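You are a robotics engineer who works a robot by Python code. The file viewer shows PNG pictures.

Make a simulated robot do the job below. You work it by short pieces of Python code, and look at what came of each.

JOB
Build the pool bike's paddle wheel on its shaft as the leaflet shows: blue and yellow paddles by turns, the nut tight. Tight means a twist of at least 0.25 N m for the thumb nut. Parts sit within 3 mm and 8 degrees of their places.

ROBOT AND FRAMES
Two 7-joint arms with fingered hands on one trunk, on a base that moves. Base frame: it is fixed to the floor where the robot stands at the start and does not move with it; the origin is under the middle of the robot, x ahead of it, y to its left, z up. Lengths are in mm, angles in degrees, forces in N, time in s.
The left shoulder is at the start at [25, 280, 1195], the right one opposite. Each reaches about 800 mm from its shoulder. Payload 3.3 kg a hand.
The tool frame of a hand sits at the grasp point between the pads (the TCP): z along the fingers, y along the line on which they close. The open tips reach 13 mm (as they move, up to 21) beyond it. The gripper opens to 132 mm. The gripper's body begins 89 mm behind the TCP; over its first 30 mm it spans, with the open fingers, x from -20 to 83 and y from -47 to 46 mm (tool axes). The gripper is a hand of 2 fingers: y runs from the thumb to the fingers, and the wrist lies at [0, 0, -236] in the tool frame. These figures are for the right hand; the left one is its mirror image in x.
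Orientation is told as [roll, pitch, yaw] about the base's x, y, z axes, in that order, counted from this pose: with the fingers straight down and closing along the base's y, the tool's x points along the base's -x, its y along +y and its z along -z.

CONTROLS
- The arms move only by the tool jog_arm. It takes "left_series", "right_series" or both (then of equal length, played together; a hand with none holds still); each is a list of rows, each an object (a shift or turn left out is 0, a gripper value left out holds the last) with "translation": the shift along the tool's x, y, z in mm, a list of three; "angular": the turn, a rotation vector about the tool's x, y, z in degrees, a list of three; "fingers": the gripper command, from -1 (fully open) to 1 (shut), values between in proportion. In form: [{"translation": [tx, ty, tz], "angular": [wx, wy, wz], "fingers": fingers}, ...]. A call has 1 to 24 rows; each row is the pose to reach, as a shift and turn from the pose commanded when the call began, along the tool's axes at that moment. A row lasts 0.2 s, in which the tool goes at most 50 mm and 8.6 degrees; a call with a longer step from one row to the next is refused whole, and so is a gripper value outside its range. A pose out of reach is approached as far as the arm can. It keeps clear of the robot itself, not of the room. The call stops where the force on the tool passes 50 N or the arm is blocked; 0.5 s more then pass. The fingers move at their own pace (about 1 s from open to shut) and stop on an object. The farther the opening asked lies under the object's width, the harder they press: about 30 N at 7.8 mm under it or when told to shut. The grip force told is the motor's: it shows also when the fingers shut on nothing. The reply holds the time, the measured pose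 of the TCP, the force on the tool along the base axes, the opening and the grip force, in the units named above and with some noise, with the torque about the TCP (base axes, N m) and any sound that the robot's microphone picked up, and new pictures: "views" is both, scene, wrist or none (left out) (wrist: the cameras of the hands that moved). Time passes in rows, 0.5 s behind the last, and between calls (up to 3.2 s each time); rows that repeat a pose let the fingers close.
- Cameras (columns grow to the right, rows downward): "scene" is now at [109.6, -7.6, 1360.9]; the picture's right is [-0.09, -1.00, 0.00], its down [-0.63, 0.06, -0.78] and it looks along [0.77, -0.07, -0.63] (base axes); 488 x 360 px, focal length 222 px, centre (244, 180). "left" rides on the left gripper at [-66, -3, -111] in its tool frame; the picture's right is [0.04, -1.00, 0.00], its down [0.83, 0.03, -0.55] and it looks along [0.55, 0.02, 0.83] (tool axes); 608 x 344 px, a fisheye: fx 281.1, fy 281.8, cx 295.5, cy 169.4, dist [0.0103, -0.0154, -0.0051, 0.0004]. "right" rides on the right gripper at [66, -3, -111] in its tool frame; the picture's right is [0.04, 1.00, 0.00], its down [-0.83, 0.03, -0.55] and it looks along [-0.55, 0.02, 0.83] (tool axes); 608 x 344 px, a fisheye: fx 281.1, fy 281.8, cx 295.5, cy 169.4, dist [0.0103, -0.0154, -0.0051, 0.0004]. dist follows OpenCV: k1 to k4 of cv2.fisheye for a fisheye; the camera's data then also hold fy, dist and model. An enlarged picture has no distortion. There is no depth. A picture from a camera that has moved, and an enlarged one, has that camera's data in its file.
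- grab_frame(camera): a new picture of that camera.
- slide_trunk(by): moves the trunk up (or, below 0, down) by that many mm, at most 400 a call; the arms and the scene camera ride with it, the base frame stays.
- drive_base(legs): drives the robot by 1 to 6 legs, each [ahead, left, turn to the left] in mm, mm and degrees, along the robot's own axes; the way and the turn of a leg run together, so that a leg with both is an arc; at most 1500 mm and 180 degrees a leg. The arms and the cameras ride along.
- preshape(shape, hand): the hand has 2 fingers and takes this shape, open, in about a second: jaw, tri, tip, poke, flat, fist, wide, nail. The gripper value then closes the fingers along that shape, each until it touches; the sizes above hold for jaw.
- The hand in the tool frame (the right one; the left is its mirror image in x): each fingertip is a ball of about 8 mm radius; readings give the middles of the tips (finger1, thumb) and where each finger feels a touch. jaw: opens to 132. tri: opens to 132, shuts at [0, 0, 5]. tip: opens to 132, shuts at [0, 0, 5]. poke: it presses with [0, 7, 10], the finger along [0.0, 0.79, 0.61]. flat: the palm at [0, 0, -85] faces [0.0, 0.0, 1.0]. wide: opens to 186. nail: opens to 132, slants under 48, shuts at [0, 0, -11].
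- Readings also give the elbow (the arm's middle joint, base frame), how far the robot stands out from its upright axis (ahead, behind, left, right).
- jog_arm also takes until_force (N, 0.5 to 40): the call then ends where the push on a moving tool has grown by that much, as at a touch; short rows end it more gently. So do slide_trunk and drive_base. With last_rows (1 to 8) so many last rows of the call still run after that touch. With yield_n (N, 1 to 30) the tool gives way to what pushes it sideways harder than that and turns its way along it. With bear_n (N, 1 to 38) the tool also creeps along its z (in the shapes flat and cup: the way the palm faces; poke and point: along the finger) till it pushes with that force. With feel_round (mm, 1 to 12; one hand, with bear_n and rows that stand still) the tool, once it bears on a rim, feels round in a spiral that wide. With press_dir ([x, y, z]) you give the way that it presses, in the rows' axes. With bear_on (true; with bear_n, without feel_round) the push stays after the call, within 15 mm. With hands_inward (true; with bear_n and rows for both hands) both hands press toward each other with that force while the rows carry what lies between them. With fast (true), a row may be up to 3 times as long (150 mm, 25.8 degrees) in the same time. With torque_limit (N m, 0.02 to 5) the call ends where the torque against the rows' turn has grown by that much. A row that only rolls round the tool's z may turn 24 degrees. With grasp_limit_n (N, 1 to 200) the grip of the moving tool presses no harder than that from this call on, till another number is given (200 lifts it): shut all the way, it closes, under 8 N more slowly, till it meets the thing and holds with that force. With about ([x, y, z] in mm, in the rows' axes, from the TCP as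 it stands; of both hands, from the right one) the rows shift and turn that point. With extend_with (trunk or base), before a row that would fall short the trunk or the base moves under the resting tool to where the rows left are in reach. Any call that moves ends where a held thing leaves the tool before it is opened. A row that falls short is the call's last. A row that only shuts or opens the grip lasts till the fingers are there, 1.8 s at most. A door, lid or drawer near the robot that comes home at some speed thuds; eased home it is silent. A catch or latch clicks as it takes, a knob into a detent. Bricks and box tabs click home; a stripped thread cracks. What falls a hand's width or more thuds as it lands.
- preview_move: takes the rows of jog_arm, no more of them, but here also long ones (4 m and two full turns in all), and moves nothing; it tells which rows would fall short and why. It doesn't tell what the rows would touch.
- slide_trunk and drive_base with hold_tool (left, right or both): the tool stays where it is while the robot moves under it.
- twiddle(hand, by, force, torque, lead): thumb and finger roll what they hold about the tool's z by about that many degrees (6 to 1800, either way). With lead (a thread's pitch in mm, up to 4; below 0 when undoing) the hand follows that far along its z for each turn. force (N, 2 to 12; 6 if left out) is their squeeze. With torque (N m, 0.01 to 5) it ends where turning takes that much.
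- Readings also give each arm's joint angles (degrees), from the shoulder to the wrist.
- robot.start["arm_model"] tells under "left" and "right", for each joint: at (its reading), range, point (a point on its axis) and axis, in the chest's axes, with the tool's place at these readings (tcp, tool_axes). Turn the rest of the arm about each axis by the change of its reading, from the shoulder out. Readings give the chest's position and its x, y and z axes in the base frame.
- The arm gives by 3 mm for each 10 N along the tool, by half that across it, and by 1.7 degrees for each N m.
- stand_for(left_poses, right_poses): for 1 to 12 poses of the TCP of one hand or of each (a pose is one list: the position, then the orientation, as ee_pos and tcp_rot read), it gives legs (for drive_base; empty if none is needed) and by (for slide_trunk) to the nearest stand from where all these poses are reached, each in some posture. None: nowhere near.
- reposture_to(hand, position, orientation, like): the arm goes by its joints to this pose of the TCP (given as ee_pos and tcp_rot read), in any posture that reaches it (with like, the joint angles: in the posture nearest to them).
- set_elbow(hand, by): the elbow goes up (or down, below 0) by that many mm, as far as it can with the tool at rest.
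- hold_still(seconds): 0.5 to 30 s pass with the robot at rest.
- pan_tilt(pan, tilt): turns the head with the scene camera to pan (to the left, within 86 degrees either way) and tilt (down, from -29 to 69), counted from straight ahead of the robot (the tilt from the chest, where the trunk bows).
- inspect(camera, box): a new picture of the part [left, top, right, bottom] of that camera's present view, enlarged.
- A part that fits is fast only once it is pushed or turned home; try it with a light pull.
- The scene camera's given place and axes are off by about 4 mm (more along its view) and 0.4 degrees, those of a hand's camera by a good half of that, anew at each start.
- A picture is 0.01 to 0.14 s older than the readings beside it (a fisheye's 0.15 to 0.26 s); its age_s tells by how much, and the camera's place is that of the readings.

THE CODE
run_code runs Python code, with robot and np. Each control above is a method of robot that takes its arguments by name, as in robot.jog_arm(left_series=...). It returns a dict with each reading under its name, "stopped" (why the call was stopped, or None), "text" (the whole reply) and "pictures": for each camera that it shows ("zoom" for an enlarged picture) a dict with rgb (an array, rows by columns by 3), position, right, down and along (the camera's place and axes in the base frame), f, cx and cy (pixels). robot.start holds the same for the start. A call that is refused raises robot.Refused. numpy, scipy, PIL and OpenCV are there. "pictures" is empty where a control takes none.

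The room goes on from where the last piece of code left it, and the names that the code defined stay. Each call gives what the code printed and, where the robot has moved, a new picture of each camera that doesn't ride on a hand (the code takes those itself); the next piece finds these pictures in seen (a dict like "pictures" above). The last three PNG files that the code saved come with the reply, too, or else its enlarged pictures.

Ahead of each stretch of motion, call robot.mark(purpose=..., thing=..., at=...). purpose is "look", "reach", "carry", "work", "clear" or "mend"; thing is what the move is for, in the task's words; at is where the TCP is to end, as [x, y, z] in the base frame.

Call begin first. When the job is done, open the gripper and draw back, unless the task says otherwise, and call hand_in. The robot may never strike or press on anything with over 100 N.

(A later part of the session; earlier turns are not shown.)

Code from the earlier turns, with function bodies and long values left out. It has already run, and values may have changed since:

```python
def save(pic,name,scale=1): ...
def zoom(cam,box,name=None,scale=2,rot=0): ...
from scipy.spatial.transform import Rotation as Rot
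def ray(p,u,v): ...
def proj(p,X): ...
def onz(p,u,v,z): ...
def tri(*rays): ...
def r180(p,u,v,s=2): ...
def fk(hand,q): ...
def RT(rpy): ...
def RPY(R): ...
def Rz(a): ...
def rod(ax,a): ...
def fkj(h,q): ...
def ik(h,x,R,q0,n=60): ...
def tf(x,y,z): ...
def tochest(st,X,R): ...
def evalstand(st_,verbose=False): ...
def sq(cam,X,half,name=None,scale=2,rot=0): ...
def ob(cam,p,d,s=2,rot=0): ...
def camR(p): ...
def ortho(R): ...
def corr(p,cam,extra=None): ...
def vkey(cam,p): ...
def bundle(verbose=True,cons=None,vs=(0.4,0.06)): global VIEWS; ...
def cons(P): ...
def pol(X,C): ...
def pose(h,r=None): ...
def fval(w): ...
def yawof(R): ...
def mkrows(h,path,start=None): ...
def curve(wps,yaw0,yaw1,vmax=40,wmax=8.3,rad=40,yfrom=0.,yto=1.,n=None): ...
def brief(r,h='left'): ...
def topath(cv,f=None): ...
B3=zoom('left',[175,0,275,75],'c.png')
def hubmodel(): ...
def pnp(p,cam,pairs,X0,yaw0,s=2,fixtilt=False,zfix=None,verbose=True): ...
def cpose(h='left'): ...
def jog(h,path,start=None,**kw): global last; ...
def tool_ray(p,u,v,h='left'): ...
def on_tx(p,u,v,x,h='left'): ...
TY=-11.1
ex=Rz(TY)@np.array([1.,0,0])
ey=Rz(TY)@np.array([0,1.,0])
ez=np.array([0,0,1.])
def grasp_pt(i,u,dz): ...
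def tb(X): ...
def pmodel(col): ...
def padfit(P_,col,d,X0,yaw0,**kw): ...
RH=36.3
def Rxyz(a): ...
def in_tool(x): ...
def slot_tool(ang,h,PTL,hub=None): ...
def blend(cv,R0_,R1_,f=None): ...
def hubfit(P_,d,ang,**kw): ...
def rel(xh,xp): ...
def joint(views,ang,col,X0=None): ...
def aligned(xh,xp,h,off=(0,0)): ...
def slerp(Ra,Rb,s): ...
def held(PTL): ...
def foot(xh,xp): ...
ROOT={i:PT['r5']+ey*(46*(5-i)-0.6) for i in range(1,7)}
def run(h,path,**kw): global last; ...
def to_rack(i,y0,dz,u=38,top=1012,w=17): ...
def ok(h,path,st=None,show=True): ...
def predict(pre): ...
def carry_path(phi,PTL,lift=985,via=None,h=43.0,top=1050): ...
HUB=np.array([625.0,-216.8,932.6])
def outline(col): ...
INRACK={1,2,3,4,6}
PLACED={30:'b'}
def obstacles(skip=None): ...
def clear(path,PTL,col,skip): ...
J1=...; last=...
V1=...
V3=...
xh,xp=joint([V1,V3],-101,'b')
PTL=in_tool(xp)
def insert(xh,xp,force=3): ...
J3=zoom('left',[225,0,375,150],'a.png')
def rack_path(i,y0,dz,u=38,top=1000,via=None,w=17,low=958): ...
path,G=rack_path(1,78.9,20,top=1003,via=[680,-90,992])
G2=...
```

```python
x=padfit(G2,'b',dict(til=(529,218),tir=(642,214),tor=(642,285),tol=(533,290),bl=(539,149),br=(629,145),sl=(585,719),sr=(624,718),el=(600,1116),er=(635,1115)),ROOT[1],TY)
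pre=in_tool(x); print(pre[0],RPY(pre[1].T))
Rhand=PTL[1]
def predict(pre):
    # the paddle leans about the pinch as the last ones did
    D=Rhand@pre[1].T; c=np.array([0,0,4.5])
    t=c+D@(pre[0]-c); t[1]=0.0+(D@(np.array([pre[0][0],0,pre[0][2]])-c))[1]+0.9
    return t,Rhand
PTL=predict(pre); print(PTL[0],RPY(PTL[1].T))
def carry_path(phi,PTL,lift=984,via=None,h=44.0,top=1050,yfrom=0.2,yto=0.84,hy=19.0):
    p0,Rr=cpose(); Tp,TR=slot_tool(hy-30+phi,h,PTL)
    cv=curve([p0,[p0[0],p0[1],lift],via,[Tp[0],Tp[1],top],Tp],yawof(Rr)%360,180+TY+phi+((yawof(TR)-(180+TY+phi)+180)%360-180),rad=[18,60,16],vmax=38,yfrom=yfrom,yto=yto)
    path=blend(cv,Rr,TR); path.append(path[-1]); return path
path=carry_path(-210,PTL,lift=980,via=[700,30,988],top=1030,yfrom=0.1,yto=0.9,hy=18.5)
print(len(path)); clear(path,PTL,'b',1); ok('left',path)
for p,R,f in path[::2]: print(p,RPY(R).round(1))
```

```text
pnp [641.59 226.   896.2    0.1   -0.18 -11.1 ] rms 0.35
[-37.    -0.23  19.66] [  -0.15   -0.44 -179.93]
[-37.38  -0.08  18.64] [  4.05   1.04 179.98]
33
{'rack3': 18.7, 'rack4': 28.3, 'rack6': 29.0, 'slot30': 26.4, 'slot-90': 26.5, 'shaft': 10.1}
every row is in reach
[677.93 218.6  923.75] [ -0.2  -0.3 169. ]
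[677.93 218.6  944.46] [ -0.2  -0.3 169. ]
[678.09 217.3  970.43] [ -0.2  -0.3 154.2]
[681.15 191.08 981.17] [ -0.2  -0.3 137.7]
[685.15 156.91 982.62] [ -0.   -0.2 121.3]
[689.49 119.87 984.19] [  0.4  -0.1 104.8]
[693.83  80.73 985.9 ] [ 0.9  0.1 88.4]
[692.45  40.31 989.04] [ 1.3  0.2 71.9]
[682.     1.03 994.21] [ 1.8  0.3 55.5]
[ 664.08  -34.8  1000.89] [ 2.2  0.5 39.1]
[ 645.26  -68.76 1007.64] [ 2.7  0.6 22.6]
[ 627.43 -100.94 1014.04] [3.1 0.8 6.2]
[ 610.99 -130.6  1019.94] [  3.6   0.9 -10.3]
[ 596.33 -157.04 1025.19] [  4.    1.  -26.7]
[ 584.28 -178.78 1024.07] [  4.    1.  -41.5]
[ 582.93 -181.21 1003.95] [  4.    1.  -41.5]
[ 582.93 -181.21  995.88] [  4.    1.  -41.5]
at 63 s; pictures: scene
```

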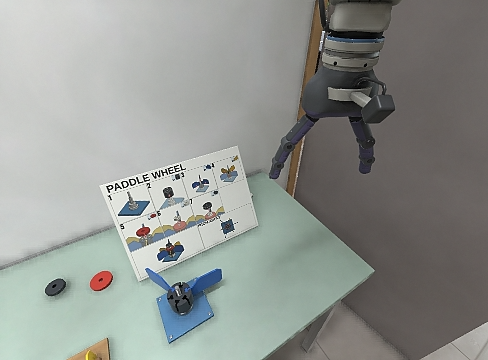

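```python
def grip_carry(path,i,thing):
    global last
    r=robot.jog_arm(left_series=[{'fingers':1.0}],grasp_limit_n=25); last=r; brief(r)
    if r['left_grasp_force']<15: print('no grip'); return r
    robot.mark(purpose='carry',thing=thing,at=[float(path[-1][0][0]),float(path[-1][0][1]),float(path[-1][0][2]-44)])
    r=run('left',path+[path[-1]]); INRACK.discard(i); return r
r=grip_carry(path,1,'blue paddle')
J1=zoom('left',[190,0,410,250],'a.png'); J3=zoom('left',[245,0,355,110],'b.png')
```

```text
t 64.0 stopped: None | pos [677.3, 218.8, 915.0] rot [-0.1, -0.3, 168.9] F [0.2, 0.9, -0.1] T [0.02, 0.0, -0.03] w 0.3 gf 24.6 tips [[0.0, 8.8, 5.3], [-0.4, -5.7, 3.0]] q [89.3, 101.5, -119.6, 119.1, -62.9, -14.2, 40.0] chest [247.2, -101.2, 1330.1]
   >> left_mean force: [-0.1, -0.01, 0.6]
   >> left_touch: [[-0.5, 4.6, 5.3], [0.2, -0.3, 4.3]]
   >> left joints allow a turn about the tool's z of: [210.0, -130.0]
t 72.6 stopped: None | pos [582.5, -179.0, 996.5] rot [3.9, 0.9, -41.4] F [1.1, 0.6, 0.0] T [-0.01, -0.01, -0.02] w 0.3 gf 24.9 tips [[0.4, 8.1, 5.6], [0.7, -5.2, 4.5]] q [105.5, 9.2, -116.5, 112.0, -66.3, 6.5, -84.3] chest [247.1, -105.0, 1327.2]
   >> left_mean force: [-0.22, 0.08, -0.22]
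   >> left_touch: [[0.1, 3.4, 4.9], [-0.6, -0.1, 4.7]]
   >> left joints allow a turn about the tool's z of: [90.0, -260.0]
   cpose [ 583.68 -178.8   997.36] [  3.98   0.94 -41.39]  target [ 582.93 -181.21  995.88] [  4.05   1.04 -41.52]
at 73 s; pictures: scene, a.png, b.png
```

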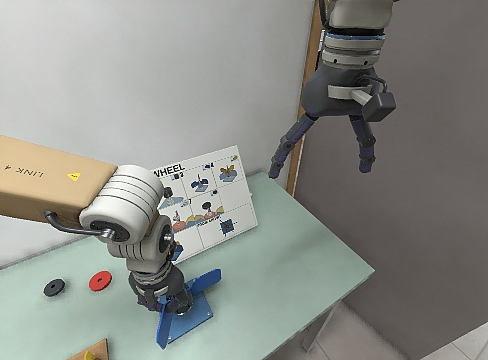

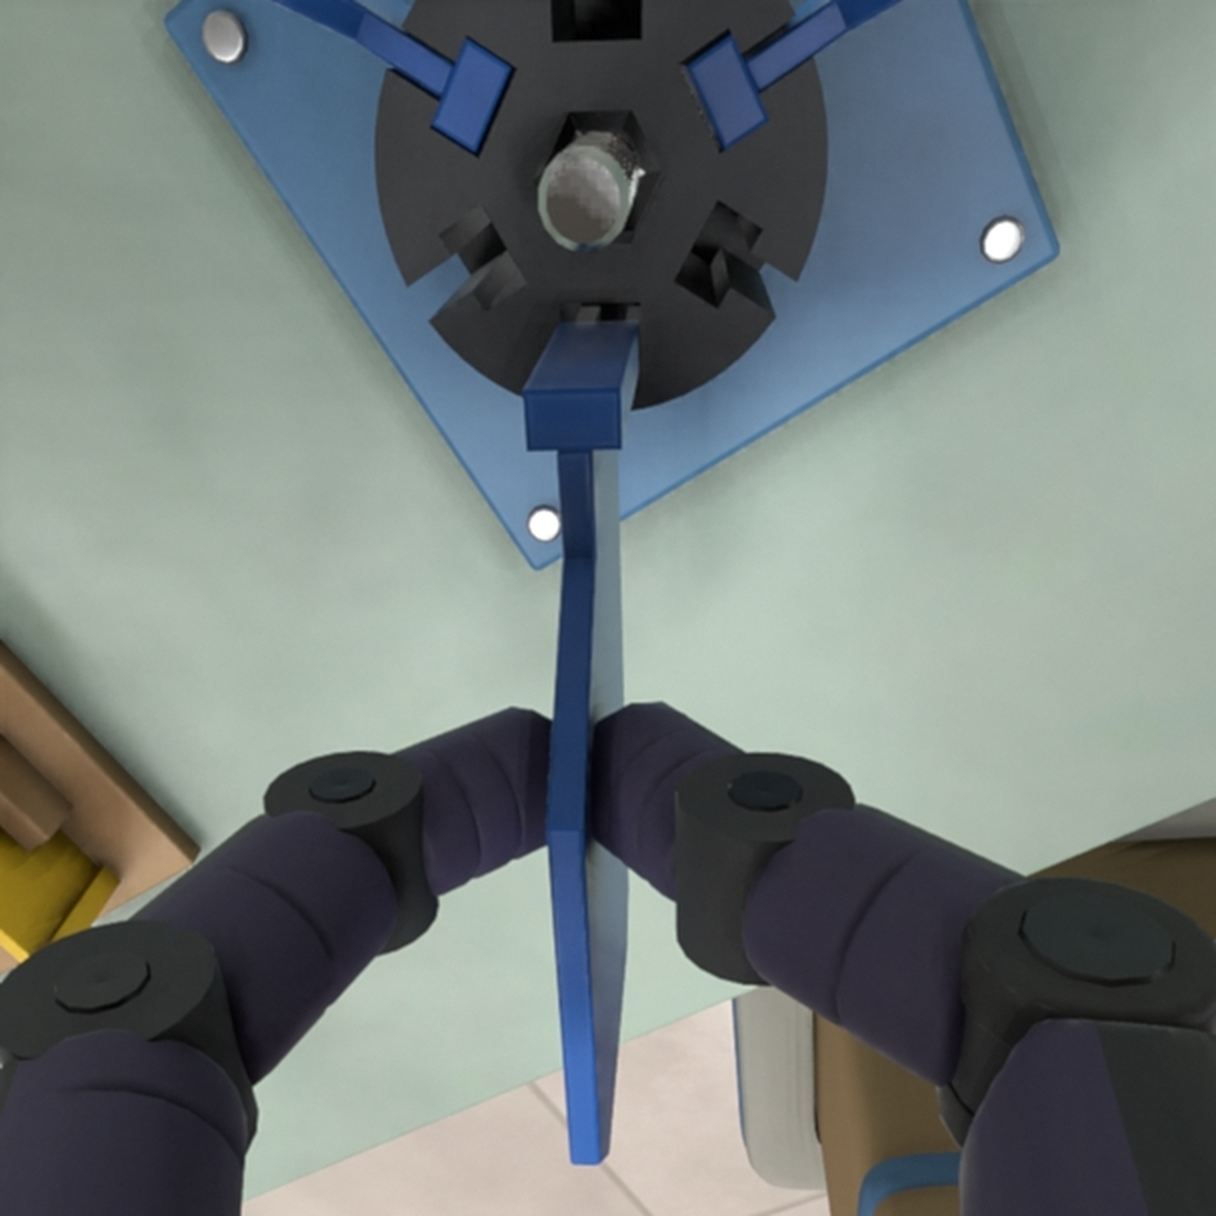

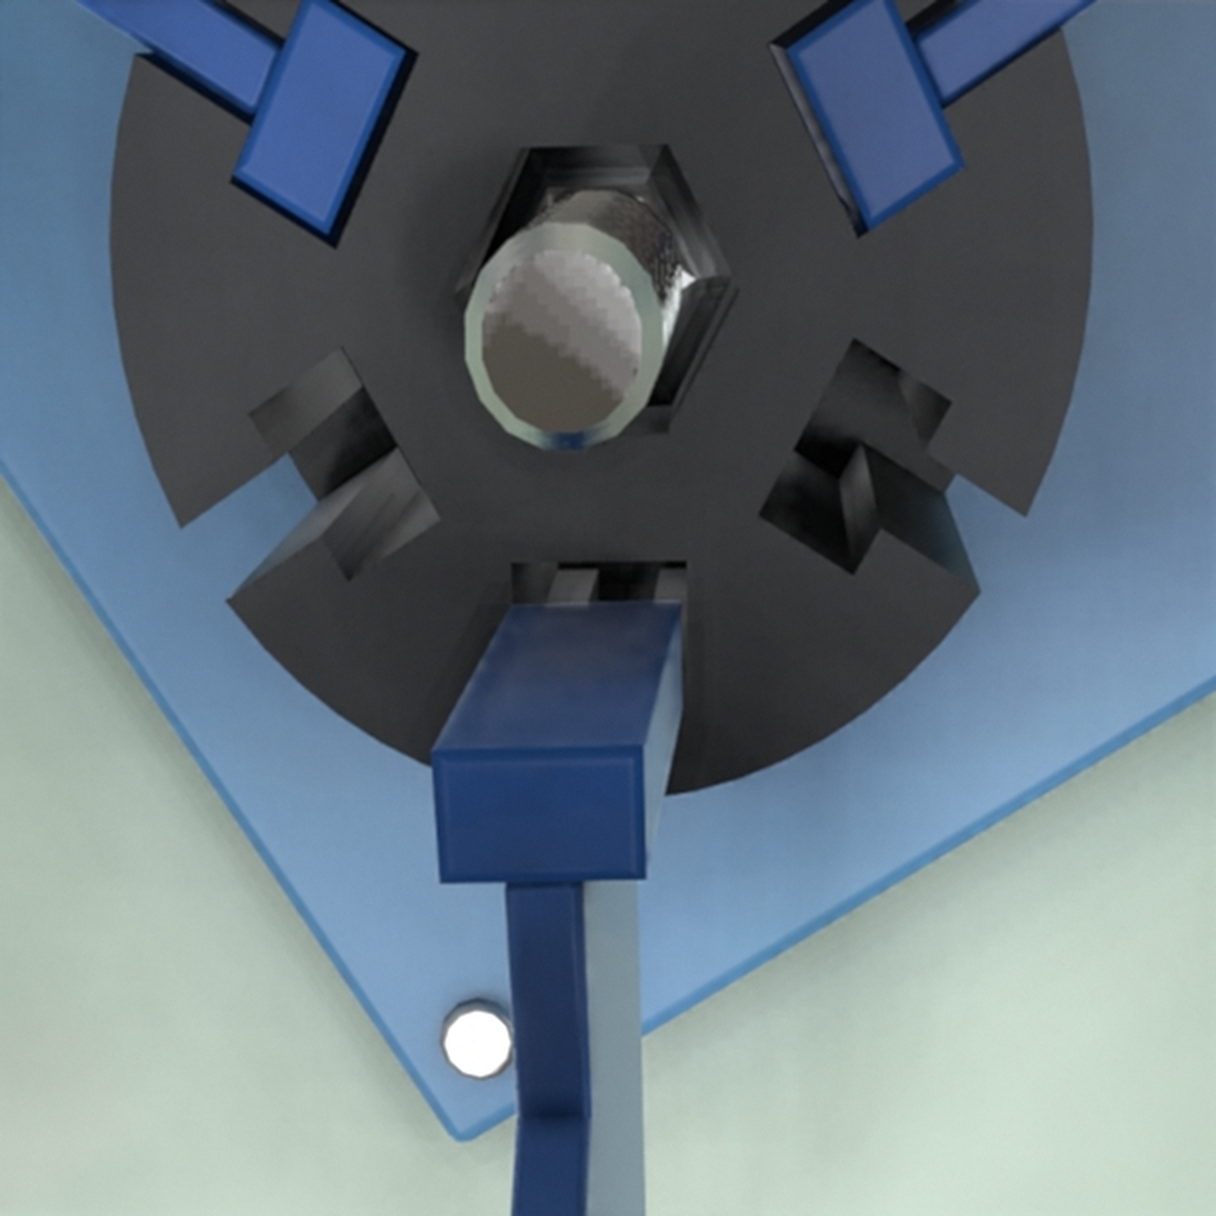

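```python
V1=(J1,'left',2,{(3,'ia'):(641,39),(3,'ib'):(552,41)},dict(til=(524,391),tir=(621,388),tor=(622,449),tol=(527,450),bl=(560,323),br=(637,321),sl=(548,831),sr=(584,831),el=(570,1164),er=(602,1164)))
V3=(J3,'left',2,{(0,'ia'):(511,564),(0,'ib'):(687,561),(1,'ia'):(758,514),(1,'ib'):(854,338),(1,'ob'):(953,403),(1,'oa'):(854,575),(1,'rb'):(1027,516),(1,'ra'):(981,593),(2,'ia'):(859,238),(2,'ib'):(768,45),(4,'ia'):(418,53),(4,'ib'):(337,248),(4,'ob'):(229,181),(5,'ia'):(343,346),(5,'ib'):(441,519),(5,'ob'):(349,581),(5,'oa'):(247,412),(5,'ra'):(182,528),(5,'rb'):(227,600)},dict(til=(432,749),tir=(644,744),tor=(646,879),tol=(440,883),bl=(512,605),br=(682,601)))
xh,xp=joint([V1,V3],138.5,'b'); PTL=in_tool(xp); print(PTL[0],RPY(PTL[1].T))
```

```text
hub [ 626.64 -214.22  933.13    0.      0.    137.4 ] rms 0.5 max 1.2 sd [0.04 0.04 0.03 0.18 0.07 0.06 0.1 ]
root top [ 0.18 -0.33 46.41] root foot [ 0.25  0.45 10.12] rot [ 1.22 -0.14  1.36]
[-37.72   1.34  17.34] [  5.2    0.8  179.87]
at 73 s; pictures: none, as the robot has not moved
```

```python
def insert(xh,xp,force=3,dyaw=0):
    ft=foot(xh,xp); d=Rz(xh[5])@np.array([-ft[0],-ft[1],0]); p0,Rr=cpose()
    F=xp[:3]+Rxyz(xp[3:])@[0,0,-RH]; p1=F+Rz(dyaw)@(p0-F)+d; R1=Rz(dyaw)@Rr
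    H=ft[2]+RH; s=max(0,ft[2]-4.5)
    path=[(p1+[0,0,-dz],R1,None) for dz in (s*.4,s*.8+0.3,s+1.2,s+3,s+5,s+8,s+14,s+22,s+30,H-4,H,H+3)]
    r=jog('left',path,until_force=force)
    print('went down',p0[2]-cpose()[0][2],'of',H)
    return r
r=insert(xh,xp,dyaw=-1.0)
J3=zoom('left',[225,0,375,150],'a.png')
```

```text
t 76.1 stopped: stopped in row 12 (left hand): the force on the tool changed by as much as was asked; the commanded pose now lies on the row's line, as far along as the tool got | pos [584.9, -178.7, 948.8] rot [4.0, 1.1, -42.5] F [-1.4, 0.7, 1.7] T [-0.03, -0.01, -0.03] w 0.3 gf 24.5 tips [[0.4, 8.1, 5.6], [0.7, -5.2, 4.5]] q [98.8, 7.6, -120.4, 107.5, -63.5, 0.6, -88.0] chest [247.0, -105.0, 1327.2]
   >> left_touch: [[-0.6, 3.7, 3.8], [0.3, -0.5, 4.1]]
   >> left joints allow a turn about the tool's z of: [90.0, -260.0]
   >> stopped in row 12 (left hand): the force on the tool changed by as much as was asked; the commanded pose now lies on the row's line, as far along as the tool got
   cpose [ 582.03 -179.31  949.64] [  3.93   1.02 -42.39]  target [ 584.57 -178.13  947.93] [  3.98   0.94 -42.39]
went down 47.716207044142834 of 46.42201278609575
at 76 s; pictures: scene, a.png
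```

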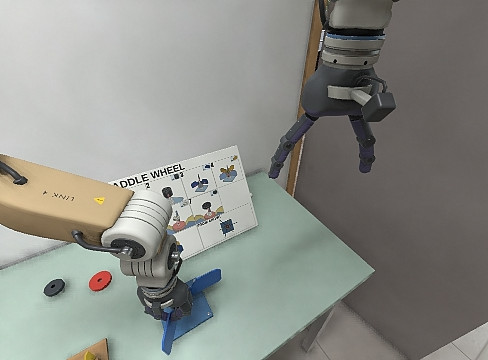

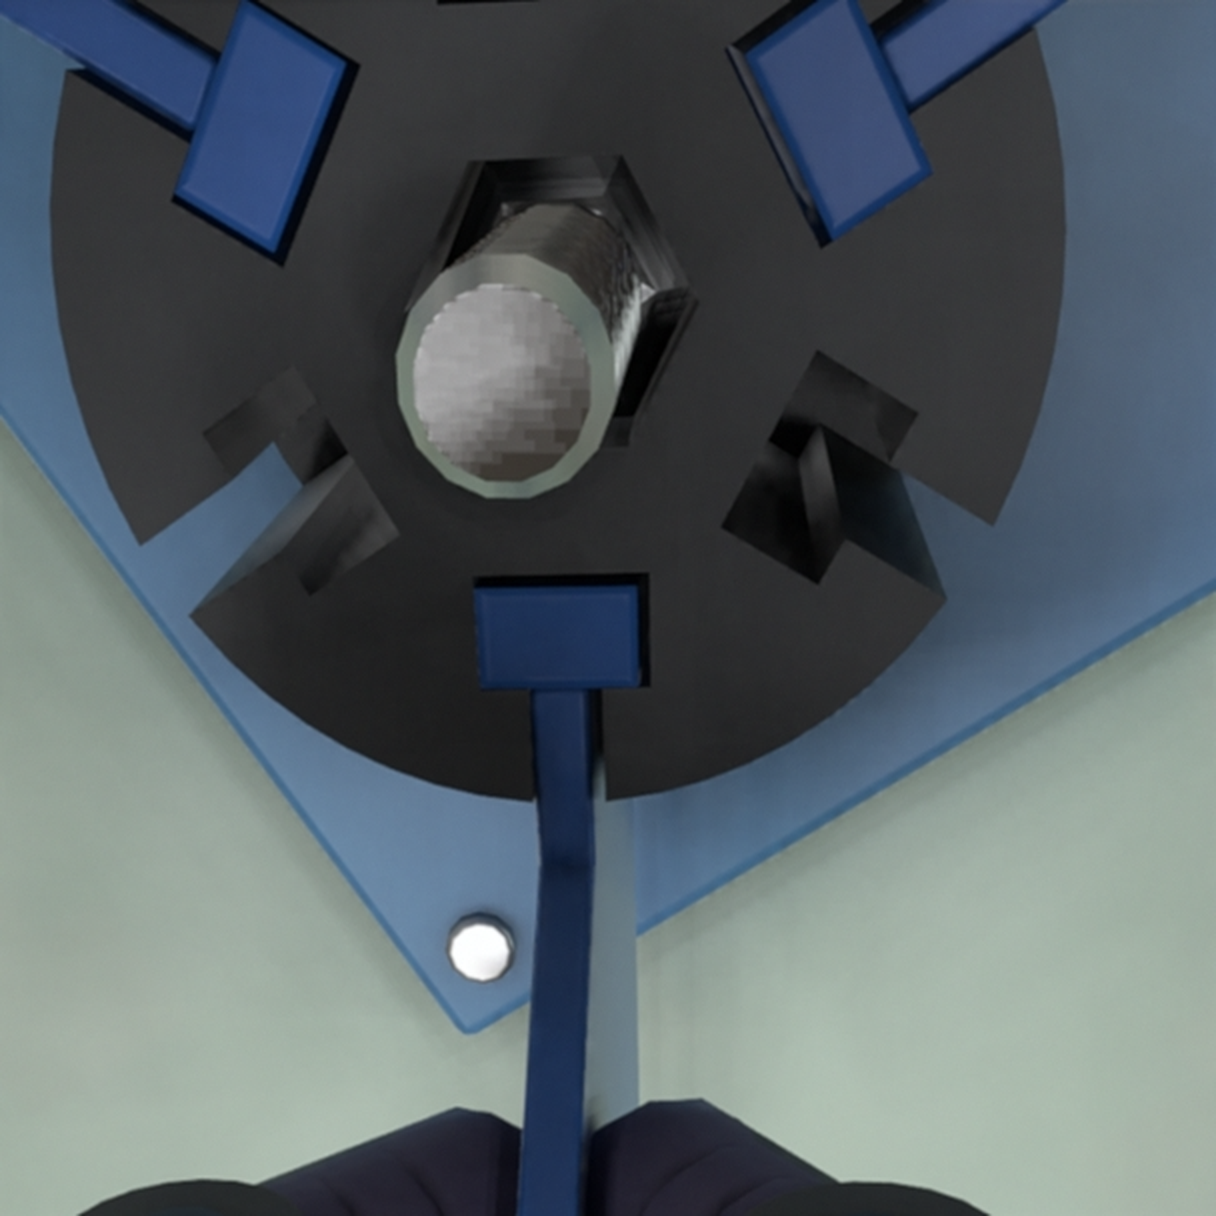

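```python
PLACED[150]='b'
print('lean in hand',Rot.from_matrix(PTL[1]@pre[1].T).as_rotvec(degrees=True))
def rack_path(i,y0,y1,dz,u=38,top=1000,via=None,w=17,low=945,yfrom=0.15,yto=0.85):
    R1=RT([0,0,y1]); G=ROOT[i]+ex*u+ez*dz+R1@np.array([0,0.3,0]); p0,Rr=cpose()
    wps=[p0,[p0[0],p0[1],top]]+([via] if via is not None else [])+[[G[0],G[1],low],G]
    cv=curve(wps,y0,y1,rad=[16]+([60] if via is not None else [])+[16],vmax=40,yfrom=yfrom,yto=yto)
    path=[(p0,Rr,fval(w))]+blend(cv,Rr,R1,fval(w)); path.append(path[-1])
    return path,G
path,G=rack_path(6,-42.4,TY,7,u=38,top=998,via=[605,-100,990],low=955,yfrom=0.25,yto=0.75)
for p,R,f in path: print(p,RPY(R).round(1))
if ok('left',path):
    robot.mark(purpose='reach',thing='yellow paddle',at=[float(v) for v in G])
    r=run('left',path)
    G2=zoom('left',[200,50,400,250],'b.png')
```

```text
lean in hand [ 5.35 -1.23 -0.26]
[ 582.03 -179.31  949.64] [  3.9   1.  -42.4]
[ 582.03 -179.31  966.41] [  3.9   1.  -42.4]
[ 582.48 -177.77  990.29] [  3.9   1.  -42.4]
[ 590.02 -151.73  995.22] [  3.6   0.9 -39.3]
[ 599.24 -120.02  991.25] [  2.9   0.8 -33. ]
[608.99 -87.16 983.76] [  2.3   0.6 -26.8]
[618.68 -55.05 973.45] [  1.6   0.4 -20.5]
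[627.82 -25.02 962.44] [  1.    0.3 -14.2]
[633.86  -5.19 943.93] [  0.3   0.1 -11.1]
[633.98  -4.78 919.85] [  0.    0.  -11.1]
[633.98  -4.78 903.08] [  0.    0.  -11.1]
[633.98  -4.78 903.08] [  0.    0.  -11.1]
every row is in reach
t 80.1 stopped: None | pos [636.7, -4.4, 902.8] rot [0.0, -0.1, -11.3] F [-0.4, -0.2, 0.4] T [-0.01, -0.01, 0.02] w 18.0 gf 0.1 tips [[0.4, 17.1, 5.2], [-0.4, -16.4, 4.0]] q [88.0, 49.6, -123.2, 125.5, -61.3, -21.0, -83.4] chest [247.5, -104.4, 1329.3]
   >> left joints allow a turn about the tool's z of: [90.0, -250.0]
   cpose [636.09  -4.05 903.93] [  0.12  -0.07 -11.28]  target [633.98  -4.78 903.08] [  0.    0.  -11.1]
at 80 s; pictures: scene, b.png
```

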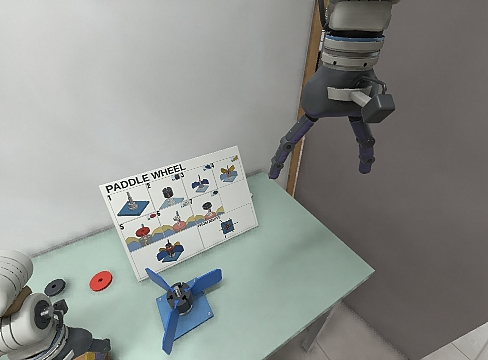

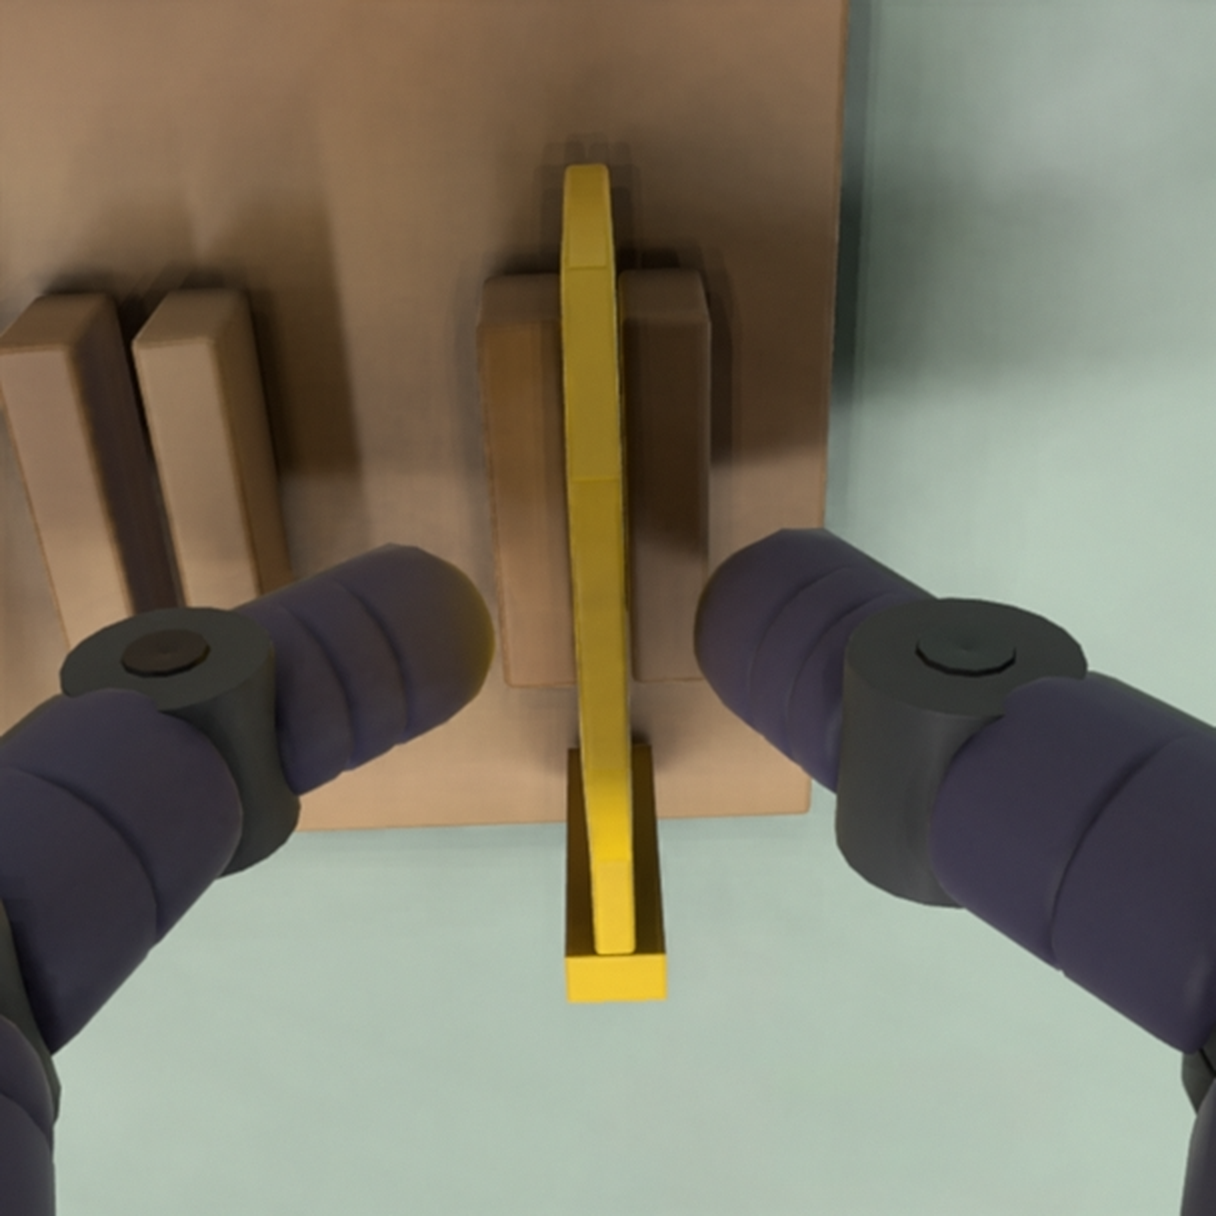

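```python
_pm=pmodel
YM={'el':(60.0,-1.9,12.6),'er':(60.0,1.9,12.6),'dl':(72.0,-1.9,0.4),'dr':(72.0,1.9,0.4),'sl':(33.8,-1.9,12.6),'sr':(33.8,1.9,12.6),'nl':(15,-1.9,0),'nr':(15,1.9,0)}
def pmodel(col):
    M=_pm(col); M.update({'obl':(3.13,-5.07,-RH),'obr':(3.13,5.07,-RH)})
    if col=='y': M.update(YM)
    return M
dd=dict(tor=(565,956),tol=(666,954),tir=(568,1002),til=(666,1000),obr=(567,749),obl=(651,744),er=(568,479),el=(620,478),dr=(563,268),dl=(613,266),nr=(591,860),nl=(632,859))
x=padfit(G2,'y',dd,ROOT[6],TY)
x0=padfit(G2,'y',{k:v for k,v in dd.items() if k[0] in 'to'},ROOT[6],TY,fixtilt=True)
x1=padfit(G2,'y',dd,ROOT[6],TY,fixtilt=True)
# the blade's corners from two sides, root taken as origin
pa=corr(G2,'left'); pb=corr(B3,'left')
xb=onz(pb,224/2,747/2,x1[2]); sh=x1[:3]-xb
for n,a,b in [('e',(594,478.5),(681,888)),('d',(588,267),(796,893)),('n',(611.5,859.5),(346,780))]:
    o2,d2=ray(pb,b[0]/2,b[1]/2); X,e=tri(ray(pa,a[0]/2,a[1]/2),(o2+sh,d2)); print(n,Rz(-TY)@(X-x1[:3]),e)
```

```text
pnp [597.71   3.34 897.17  -0.05  -0.26 -11.16] rms 0.74
pnp [599.51   2.96 899.35   0.    -0.   -11.27] rms 0.6
pnp [597.51   3.38 896.94  -0.    -0.   -11.14] rms 0.79
e [59.59 -0.11 11.77] [0.17822069744970306, 0.17822069744973998]
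d [71.46 -0.13 -0.69] [0.08986973144736403, 0.0898697314472459]
n [14.99 -0.12  0.02] [0.10848802240417074, 0.10848802240413043]
at 80 s; pictures: none, as the robot has not moved
```

```python
YM.update({'el':(59.7,-1.9,11.9),'er':(59.7,1.9,11.9),'dl':(71.6,-1.9,-0.4),'dr':(71.6,1.9,-0.4),'sl':(33.6,-1.9,11.9),'sr':(33.6,1.9,11.9)})
x=padfit(G2,'y',dd,ROOT[6],TY); pre=in_tool(x); print(pre[0])
def predict(pre,lean=(4.5,-0.6,0)):
    D=Rot.from_rotvec(lean,degrees=True).as_matrix(); c=np.array([0,0,4.5])
    t=c+D@(np.array([pre[0][0],0,pre[0][2]])-c); t[1]+=1.2
    return t,D@pre[1]
PTL=predict(pre); print(PTL[0])
def carry_path(phi,y0,y1,PTL,lift=984,via=None,h=44.0,top=1050,yfrom=0.2,yto=0.84,hy=18.0):
    p0,Rr=cpose(); Tp,TR=slot_tool(hy-30+phi,h,PTL)
    wps=[p0,[p0[0],p0[1],lift]]+([via] if via is not None else [])+[[Tp[0],Tp[1],top],Tp]
    cv=curve(wps,y0,y1+((yawof(TR)-y1+180)%360-180),rad=[18]+([60] if via is not None else [])+[16],vmax=38,yfrom=yfrom,yto=yto)
    path=blend(cv,Rr,TR); path.append(path[-1]); return path
path=carry_path(90,-11.3,78,PTL,lift=975,top=1018,yfrom=0.2,yto=0.85)
for p,R,f in path: print(p,RPY(R).round(1))
if clear(path,PTL,'y',6)>8 and ok('left',path):
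    r=grip_carry(path,6,'yellow paddle')
    J1=zoom('left',[200,50,400,250],'a.png'); J3=zoom('left',[250,140,350,240],'b.png'); J2=sq('scene',HUB+[0,10,10],22,'c.png',2.5)
```

```text
pnp [597.95   3.29 897.47  -0.05  -0.36 -11.15] rms 0.59
[38.85 -0.27  6.41]
[38.83  1.03  6.81]
[636.09  -4.05 912.13] [  0.1  -0.1 -11.3]
[636.09  -4.05 922.92] [  0.1  -0.1 -11.3]
[636.09  -4.05 935.95] [  0.1  -0.1 -11.3]
[636.09  -4.05 950.88] [ 0.1 -0.1 -6.5]
[636.12  -5.86 967.13] [0.5 0.  1.6]
[636.31 -18.44 978.79] [0.9 0.1 9.7]
[636.58 -36.29 983.81] [ 1.3  0.2 17.8]
[636.85 -54.68 988.83] [ 1.8  0.3 25.8]
[637.13 -73.23 993.9 ] [ 2.2  0.4 33.9]
[637.41 -91.62 998.93] [ 2.7  0.5 42. ]
[ 637.68 -109.51 1003.82] [ 3.1  0.6 50. ]
[ 637.94 -126.57 1008.48] [ 3.6  0.7 58.1]
[ 638.18 -142.47 1012.82] [ 4.   0.8 66.2]
[ 638.4  -156.95 1013.34] [ 4.5  0.9 74.3]
[ 638.46 -161.41 1001.69] [ 4.7  0.9 77.9]
[ 638.46 -161.41  990.9 ] [ 4.7  0.9 77.9]
[ 638.46 -161.41  982.7 ] [ 4.7  0.9 77.9]
[ 638.46 -161.41  982.7 ] [ 4.7  0.9 77.9]
{'rack3': 133.8, 'rack4': 88.6, 'slot30': 15.5, 'slot-90': 30.4, 'slot150': 15.9, 'shaft': 10.3}
every row is in reach
t 81.8 stopped: None | pos [636.9, -4.3, 903.2] rot [0.1, -0.1, -11.3] F [0.2, 0.9, -0.1] T [0.01, -0.03, 0.0] w 0.9 gf 24.7 tips [[0.8, 5.9, 5.6], [0.9, -7.7, 2.9]] q [88.0, 49.6, -123.2, 125.5, -61.4, -20.9, -83.3] chest [247.5, -104.3, 1329.3]
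   >> left_mean force: [0.23, 0.07, -0.06]
   >> left_touch: [[-0.6, 2.0, 5.0], [-0.2, -2.8, 4.0]]
   >> left joints allow a turn about the tool's z of: [90.0, -250.0]
t 85.7 stopped: None | pos [640.1, -160.8, 981.2] rot [4.5, 1.2, 77.8] F [-0.1, 0.0, -0.4] T [-0.02, 0.03, 0.01] w 0.9 gf 24.3 tips [[0.8, 5.9, 5.6], [0.0, -6.6, 3.2]] q [97.7, 25.2, -111.7, 104.8, -68.3, 5.8, 13.4] chest [246.9, -105.3, 1329.8]
   >> left_mean force: [0.36, -0.42, -0.53]
   >> left_touch: [[0.6, 1.1, 3.8], [-0.1, -2.5, 4.6]]
   >> left joints allow a turn about the tool's z of: [190.0, -160.0]
   cpose [ 640.03 -162.25  982.27] [ 4.5   1.11 77.78]  target [ 638.46 -161.41  982.7 ] [ 4.67  0.9  77.9 ]
at 86 s; pictures: scene, a.png, b.png, c.png
```

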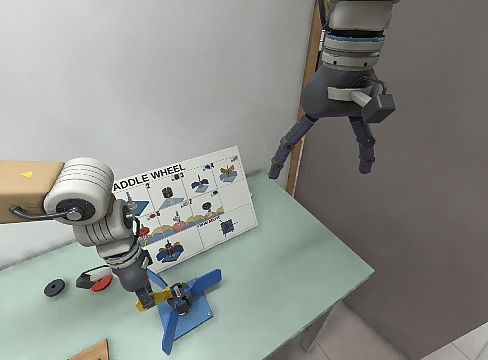

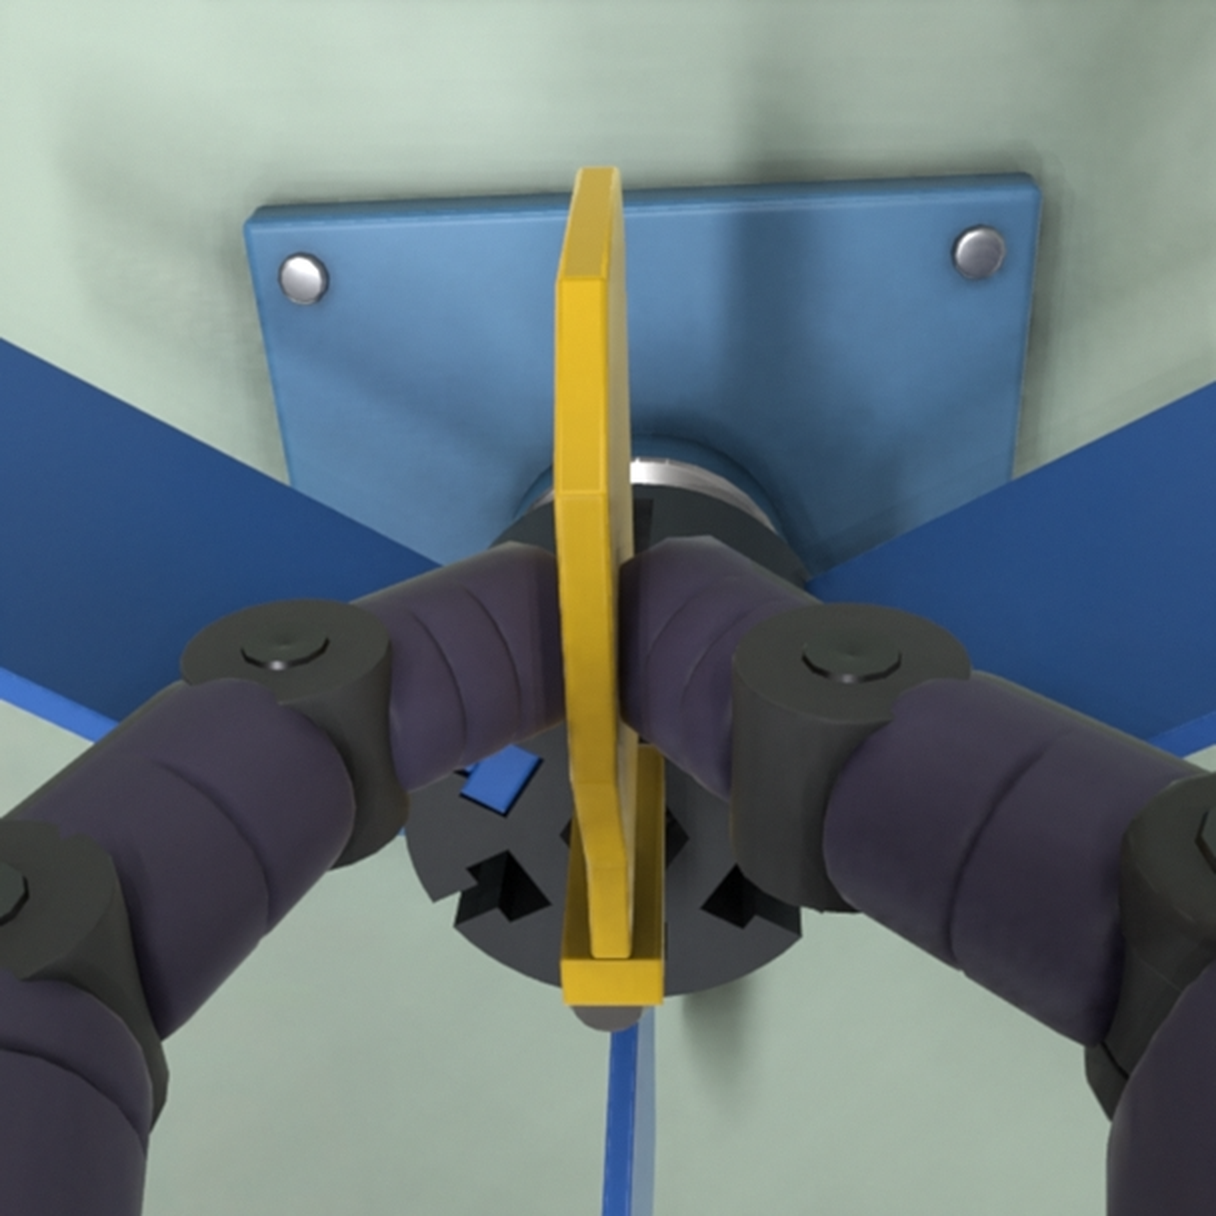

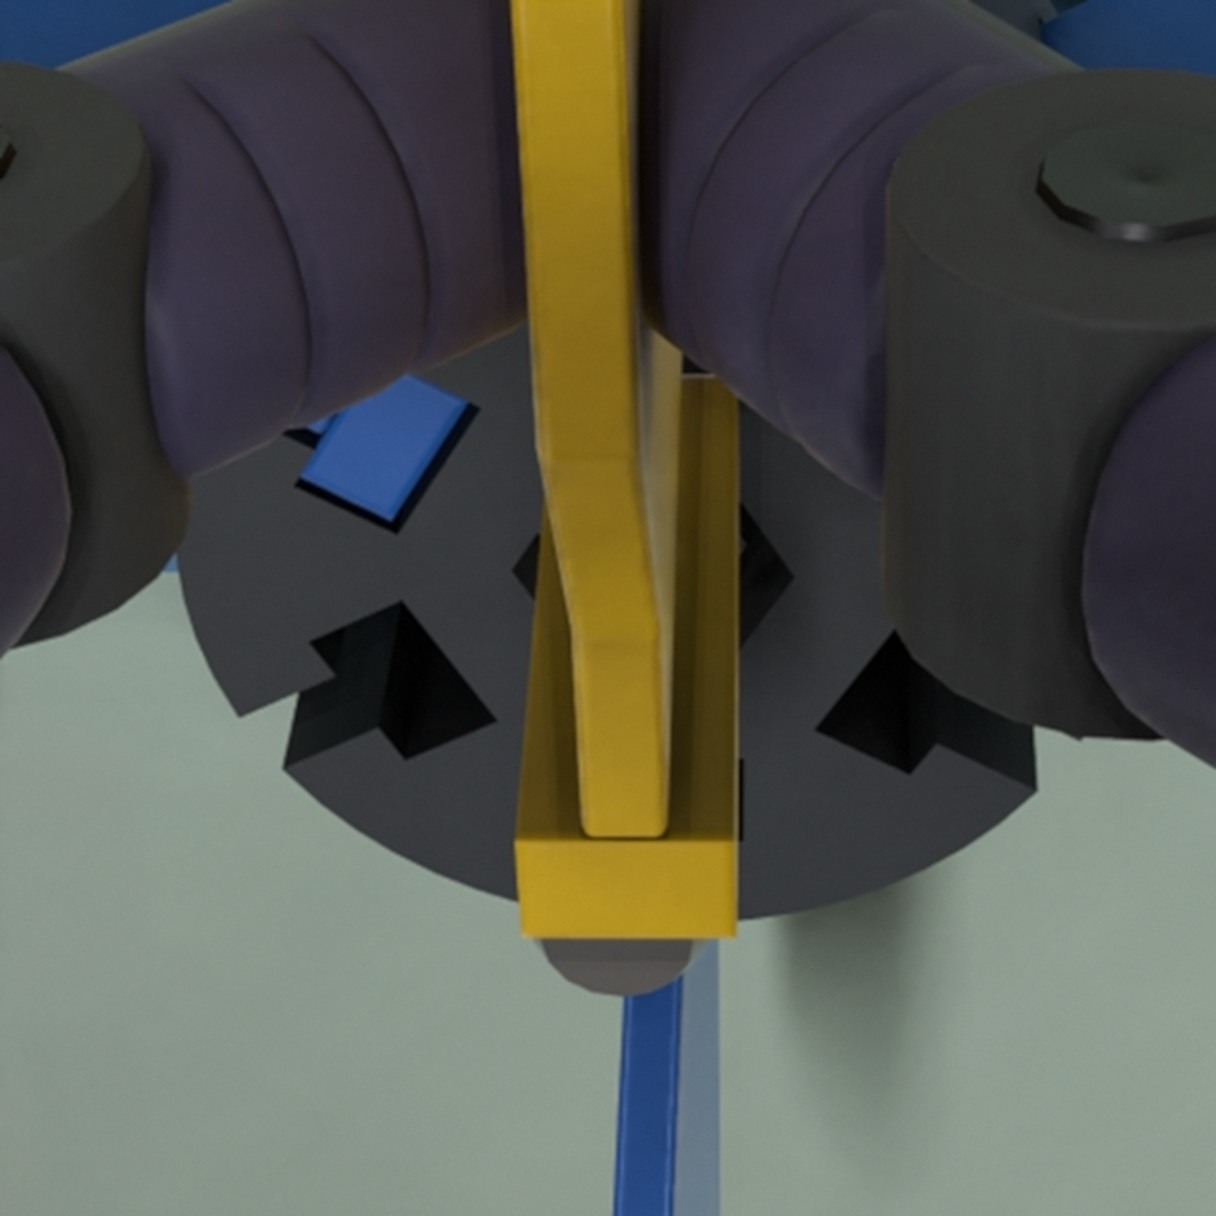

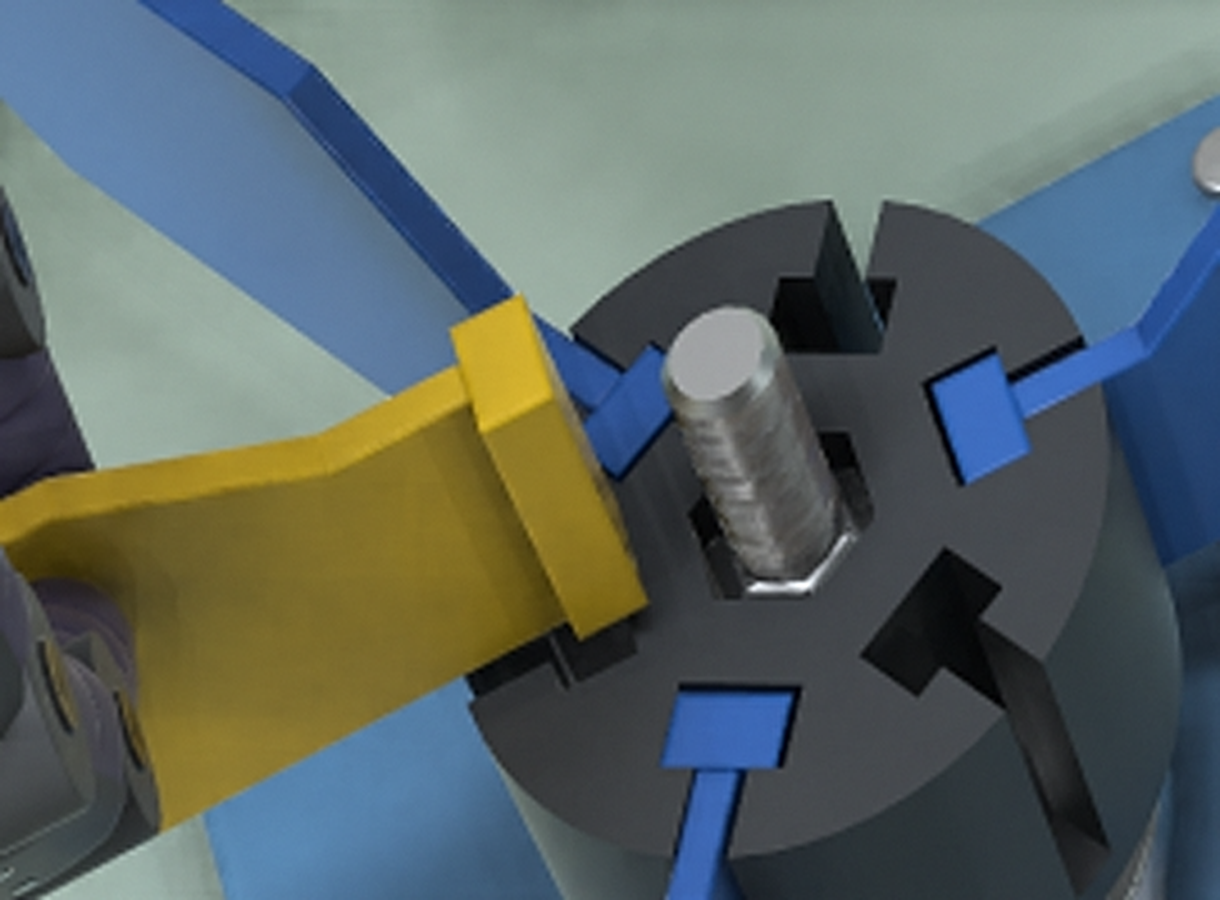

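```python
V1=(J1,'left',2,{},dict(dr=(559,277),dl=(607,277),er=(556,492),el=(607,491),tor=(561,960),tol=(663,959),tir=(564,1005),til=(663,1005)))
V3=(J3,'left',2,{(1,'ia'):(481,408),(1,'ib'):(396,534),(1,'ob'):(294,486),(2,'ia'):(403,600),(2,'ib'):(497,720),(2,'ob'):(407,759),(2,'oa'):(309,642),(2,'ra'):(240,716),(2,'rb'):(283,768),(4,'ia'):(816,730),(4,'oa'):(910,774),(4,'ra'):(1037,790),(1,'hex'):(512,571),(4,'hex'):(795,576)},
 dict(tor=(515,841),tol=(737,839),tir=(522,937),til=(737,937),nr=(576,643),nl=(660,641),obl=(738,378)))
VS=(J2,'scene',2.5,{(1,'ia'):(678,685),(1,'ib'):(802,686),(1,'ob'):(786,767),(1,'oa'):(661,767),(2,'ia'):(860,656),(2,'ib'):(947,547),(2,'ob'):(1002,587),(2,'oa'):(920,696),(3,'ib'):(922,383),(3,'ob'):(997,348),(4,'ia'):(883,353),(4,'oa'):(897,279),(4,'ob'):(778,279),(4,'ra'):(883,201),(4,'rb'):(832,200),(5,'ib'):(620,482),(0,'ib'):(638,651),(0,'ob'):(569,688),(0,'rb'):(467,706)},
 dict(tir=(553,398),tor=(482,432),tol=(451,329),til=(522,294),br=(649,603),obr=(580,639)))
joint([V1,V3],78,'y'); xh,xp=joint([V1,V3,VS],78,'y')
```

```text
hub [ 626.24 -216.11  933.02    0.      0.     77.05] rms 0.58 max 2.1 sd [0.07 0.19 0.04 0.22 0.09 0.13 0.08]
root top [-1.5  -1.34 44.31] root foot [-1.29 -0.29  8.03] rot [ 1.65 -0.34  0.78]
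hub [ 626.4  -215.72  933.52    0.      0.     77.06] rms 0.8 max 4.4 sd [0.05 0.06 0.03 0.07 0.15 0.13 0.07]
root top [-2.41 -1.23 43.28] root foot [-2.57 -0.07  7.  ] rot [1.84 0.23 0.82]
at 86 s; pictures: none, as the robot has not moved
```

```python
xp2=xp.copy(); xp2[:3]+=Rz(xh[5])@np.array([-0.15,-0.15,0])
r=insert(xh,xp2,dyaw=-0.6)
J3=zoom('left',[220,120,380,280],'a.png'); J2=sq('scene',HUB+[0,10,0],22,'c.png',2.5)
```

```text
t 89.2 stopped: stopped in row 12 (left hand): the force on the tool changed by as much as was asked; the commanded pose now lies on the row's line, as far along as the tool got | pos [639.6, -158.9, 937.7] rot [4.5, 1.1, 77.5] F [0.1, 1.0, 1.0] T [-0.01, -0.01, -0.01] w 0.9 gf 25.0 tips [[0.8, 5.9, 5.6], [0.0, -6.6, 3.2]] q [91.7, 24.4, -114.1, 100.9, -64.8, 1.0, 10.2] chest [246.8, -105.1, 1329.8]
   >> left_touch: [[-0.5, 1.9, 4.2], [0.1, -1.8, 3.9]]
   >> left joints allow a turn about the tool's z of: [190.0, -170.0]
   >> stopped in row 12 (left hand): the force on the tool changed by as much as was asked; the commanded pose now lies on the row's line, as far along as the tool got
   cpose [ 639.53 -159.15  937.53] [ 4.44  1.09 77.57]  target [ 640.83 -159.66  935.97] [ 4.5   1.11 77.18]
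went down 44.73599531841671 of 43.29740051627111
at 89 s; pictures: scene, a.png, c.png
```

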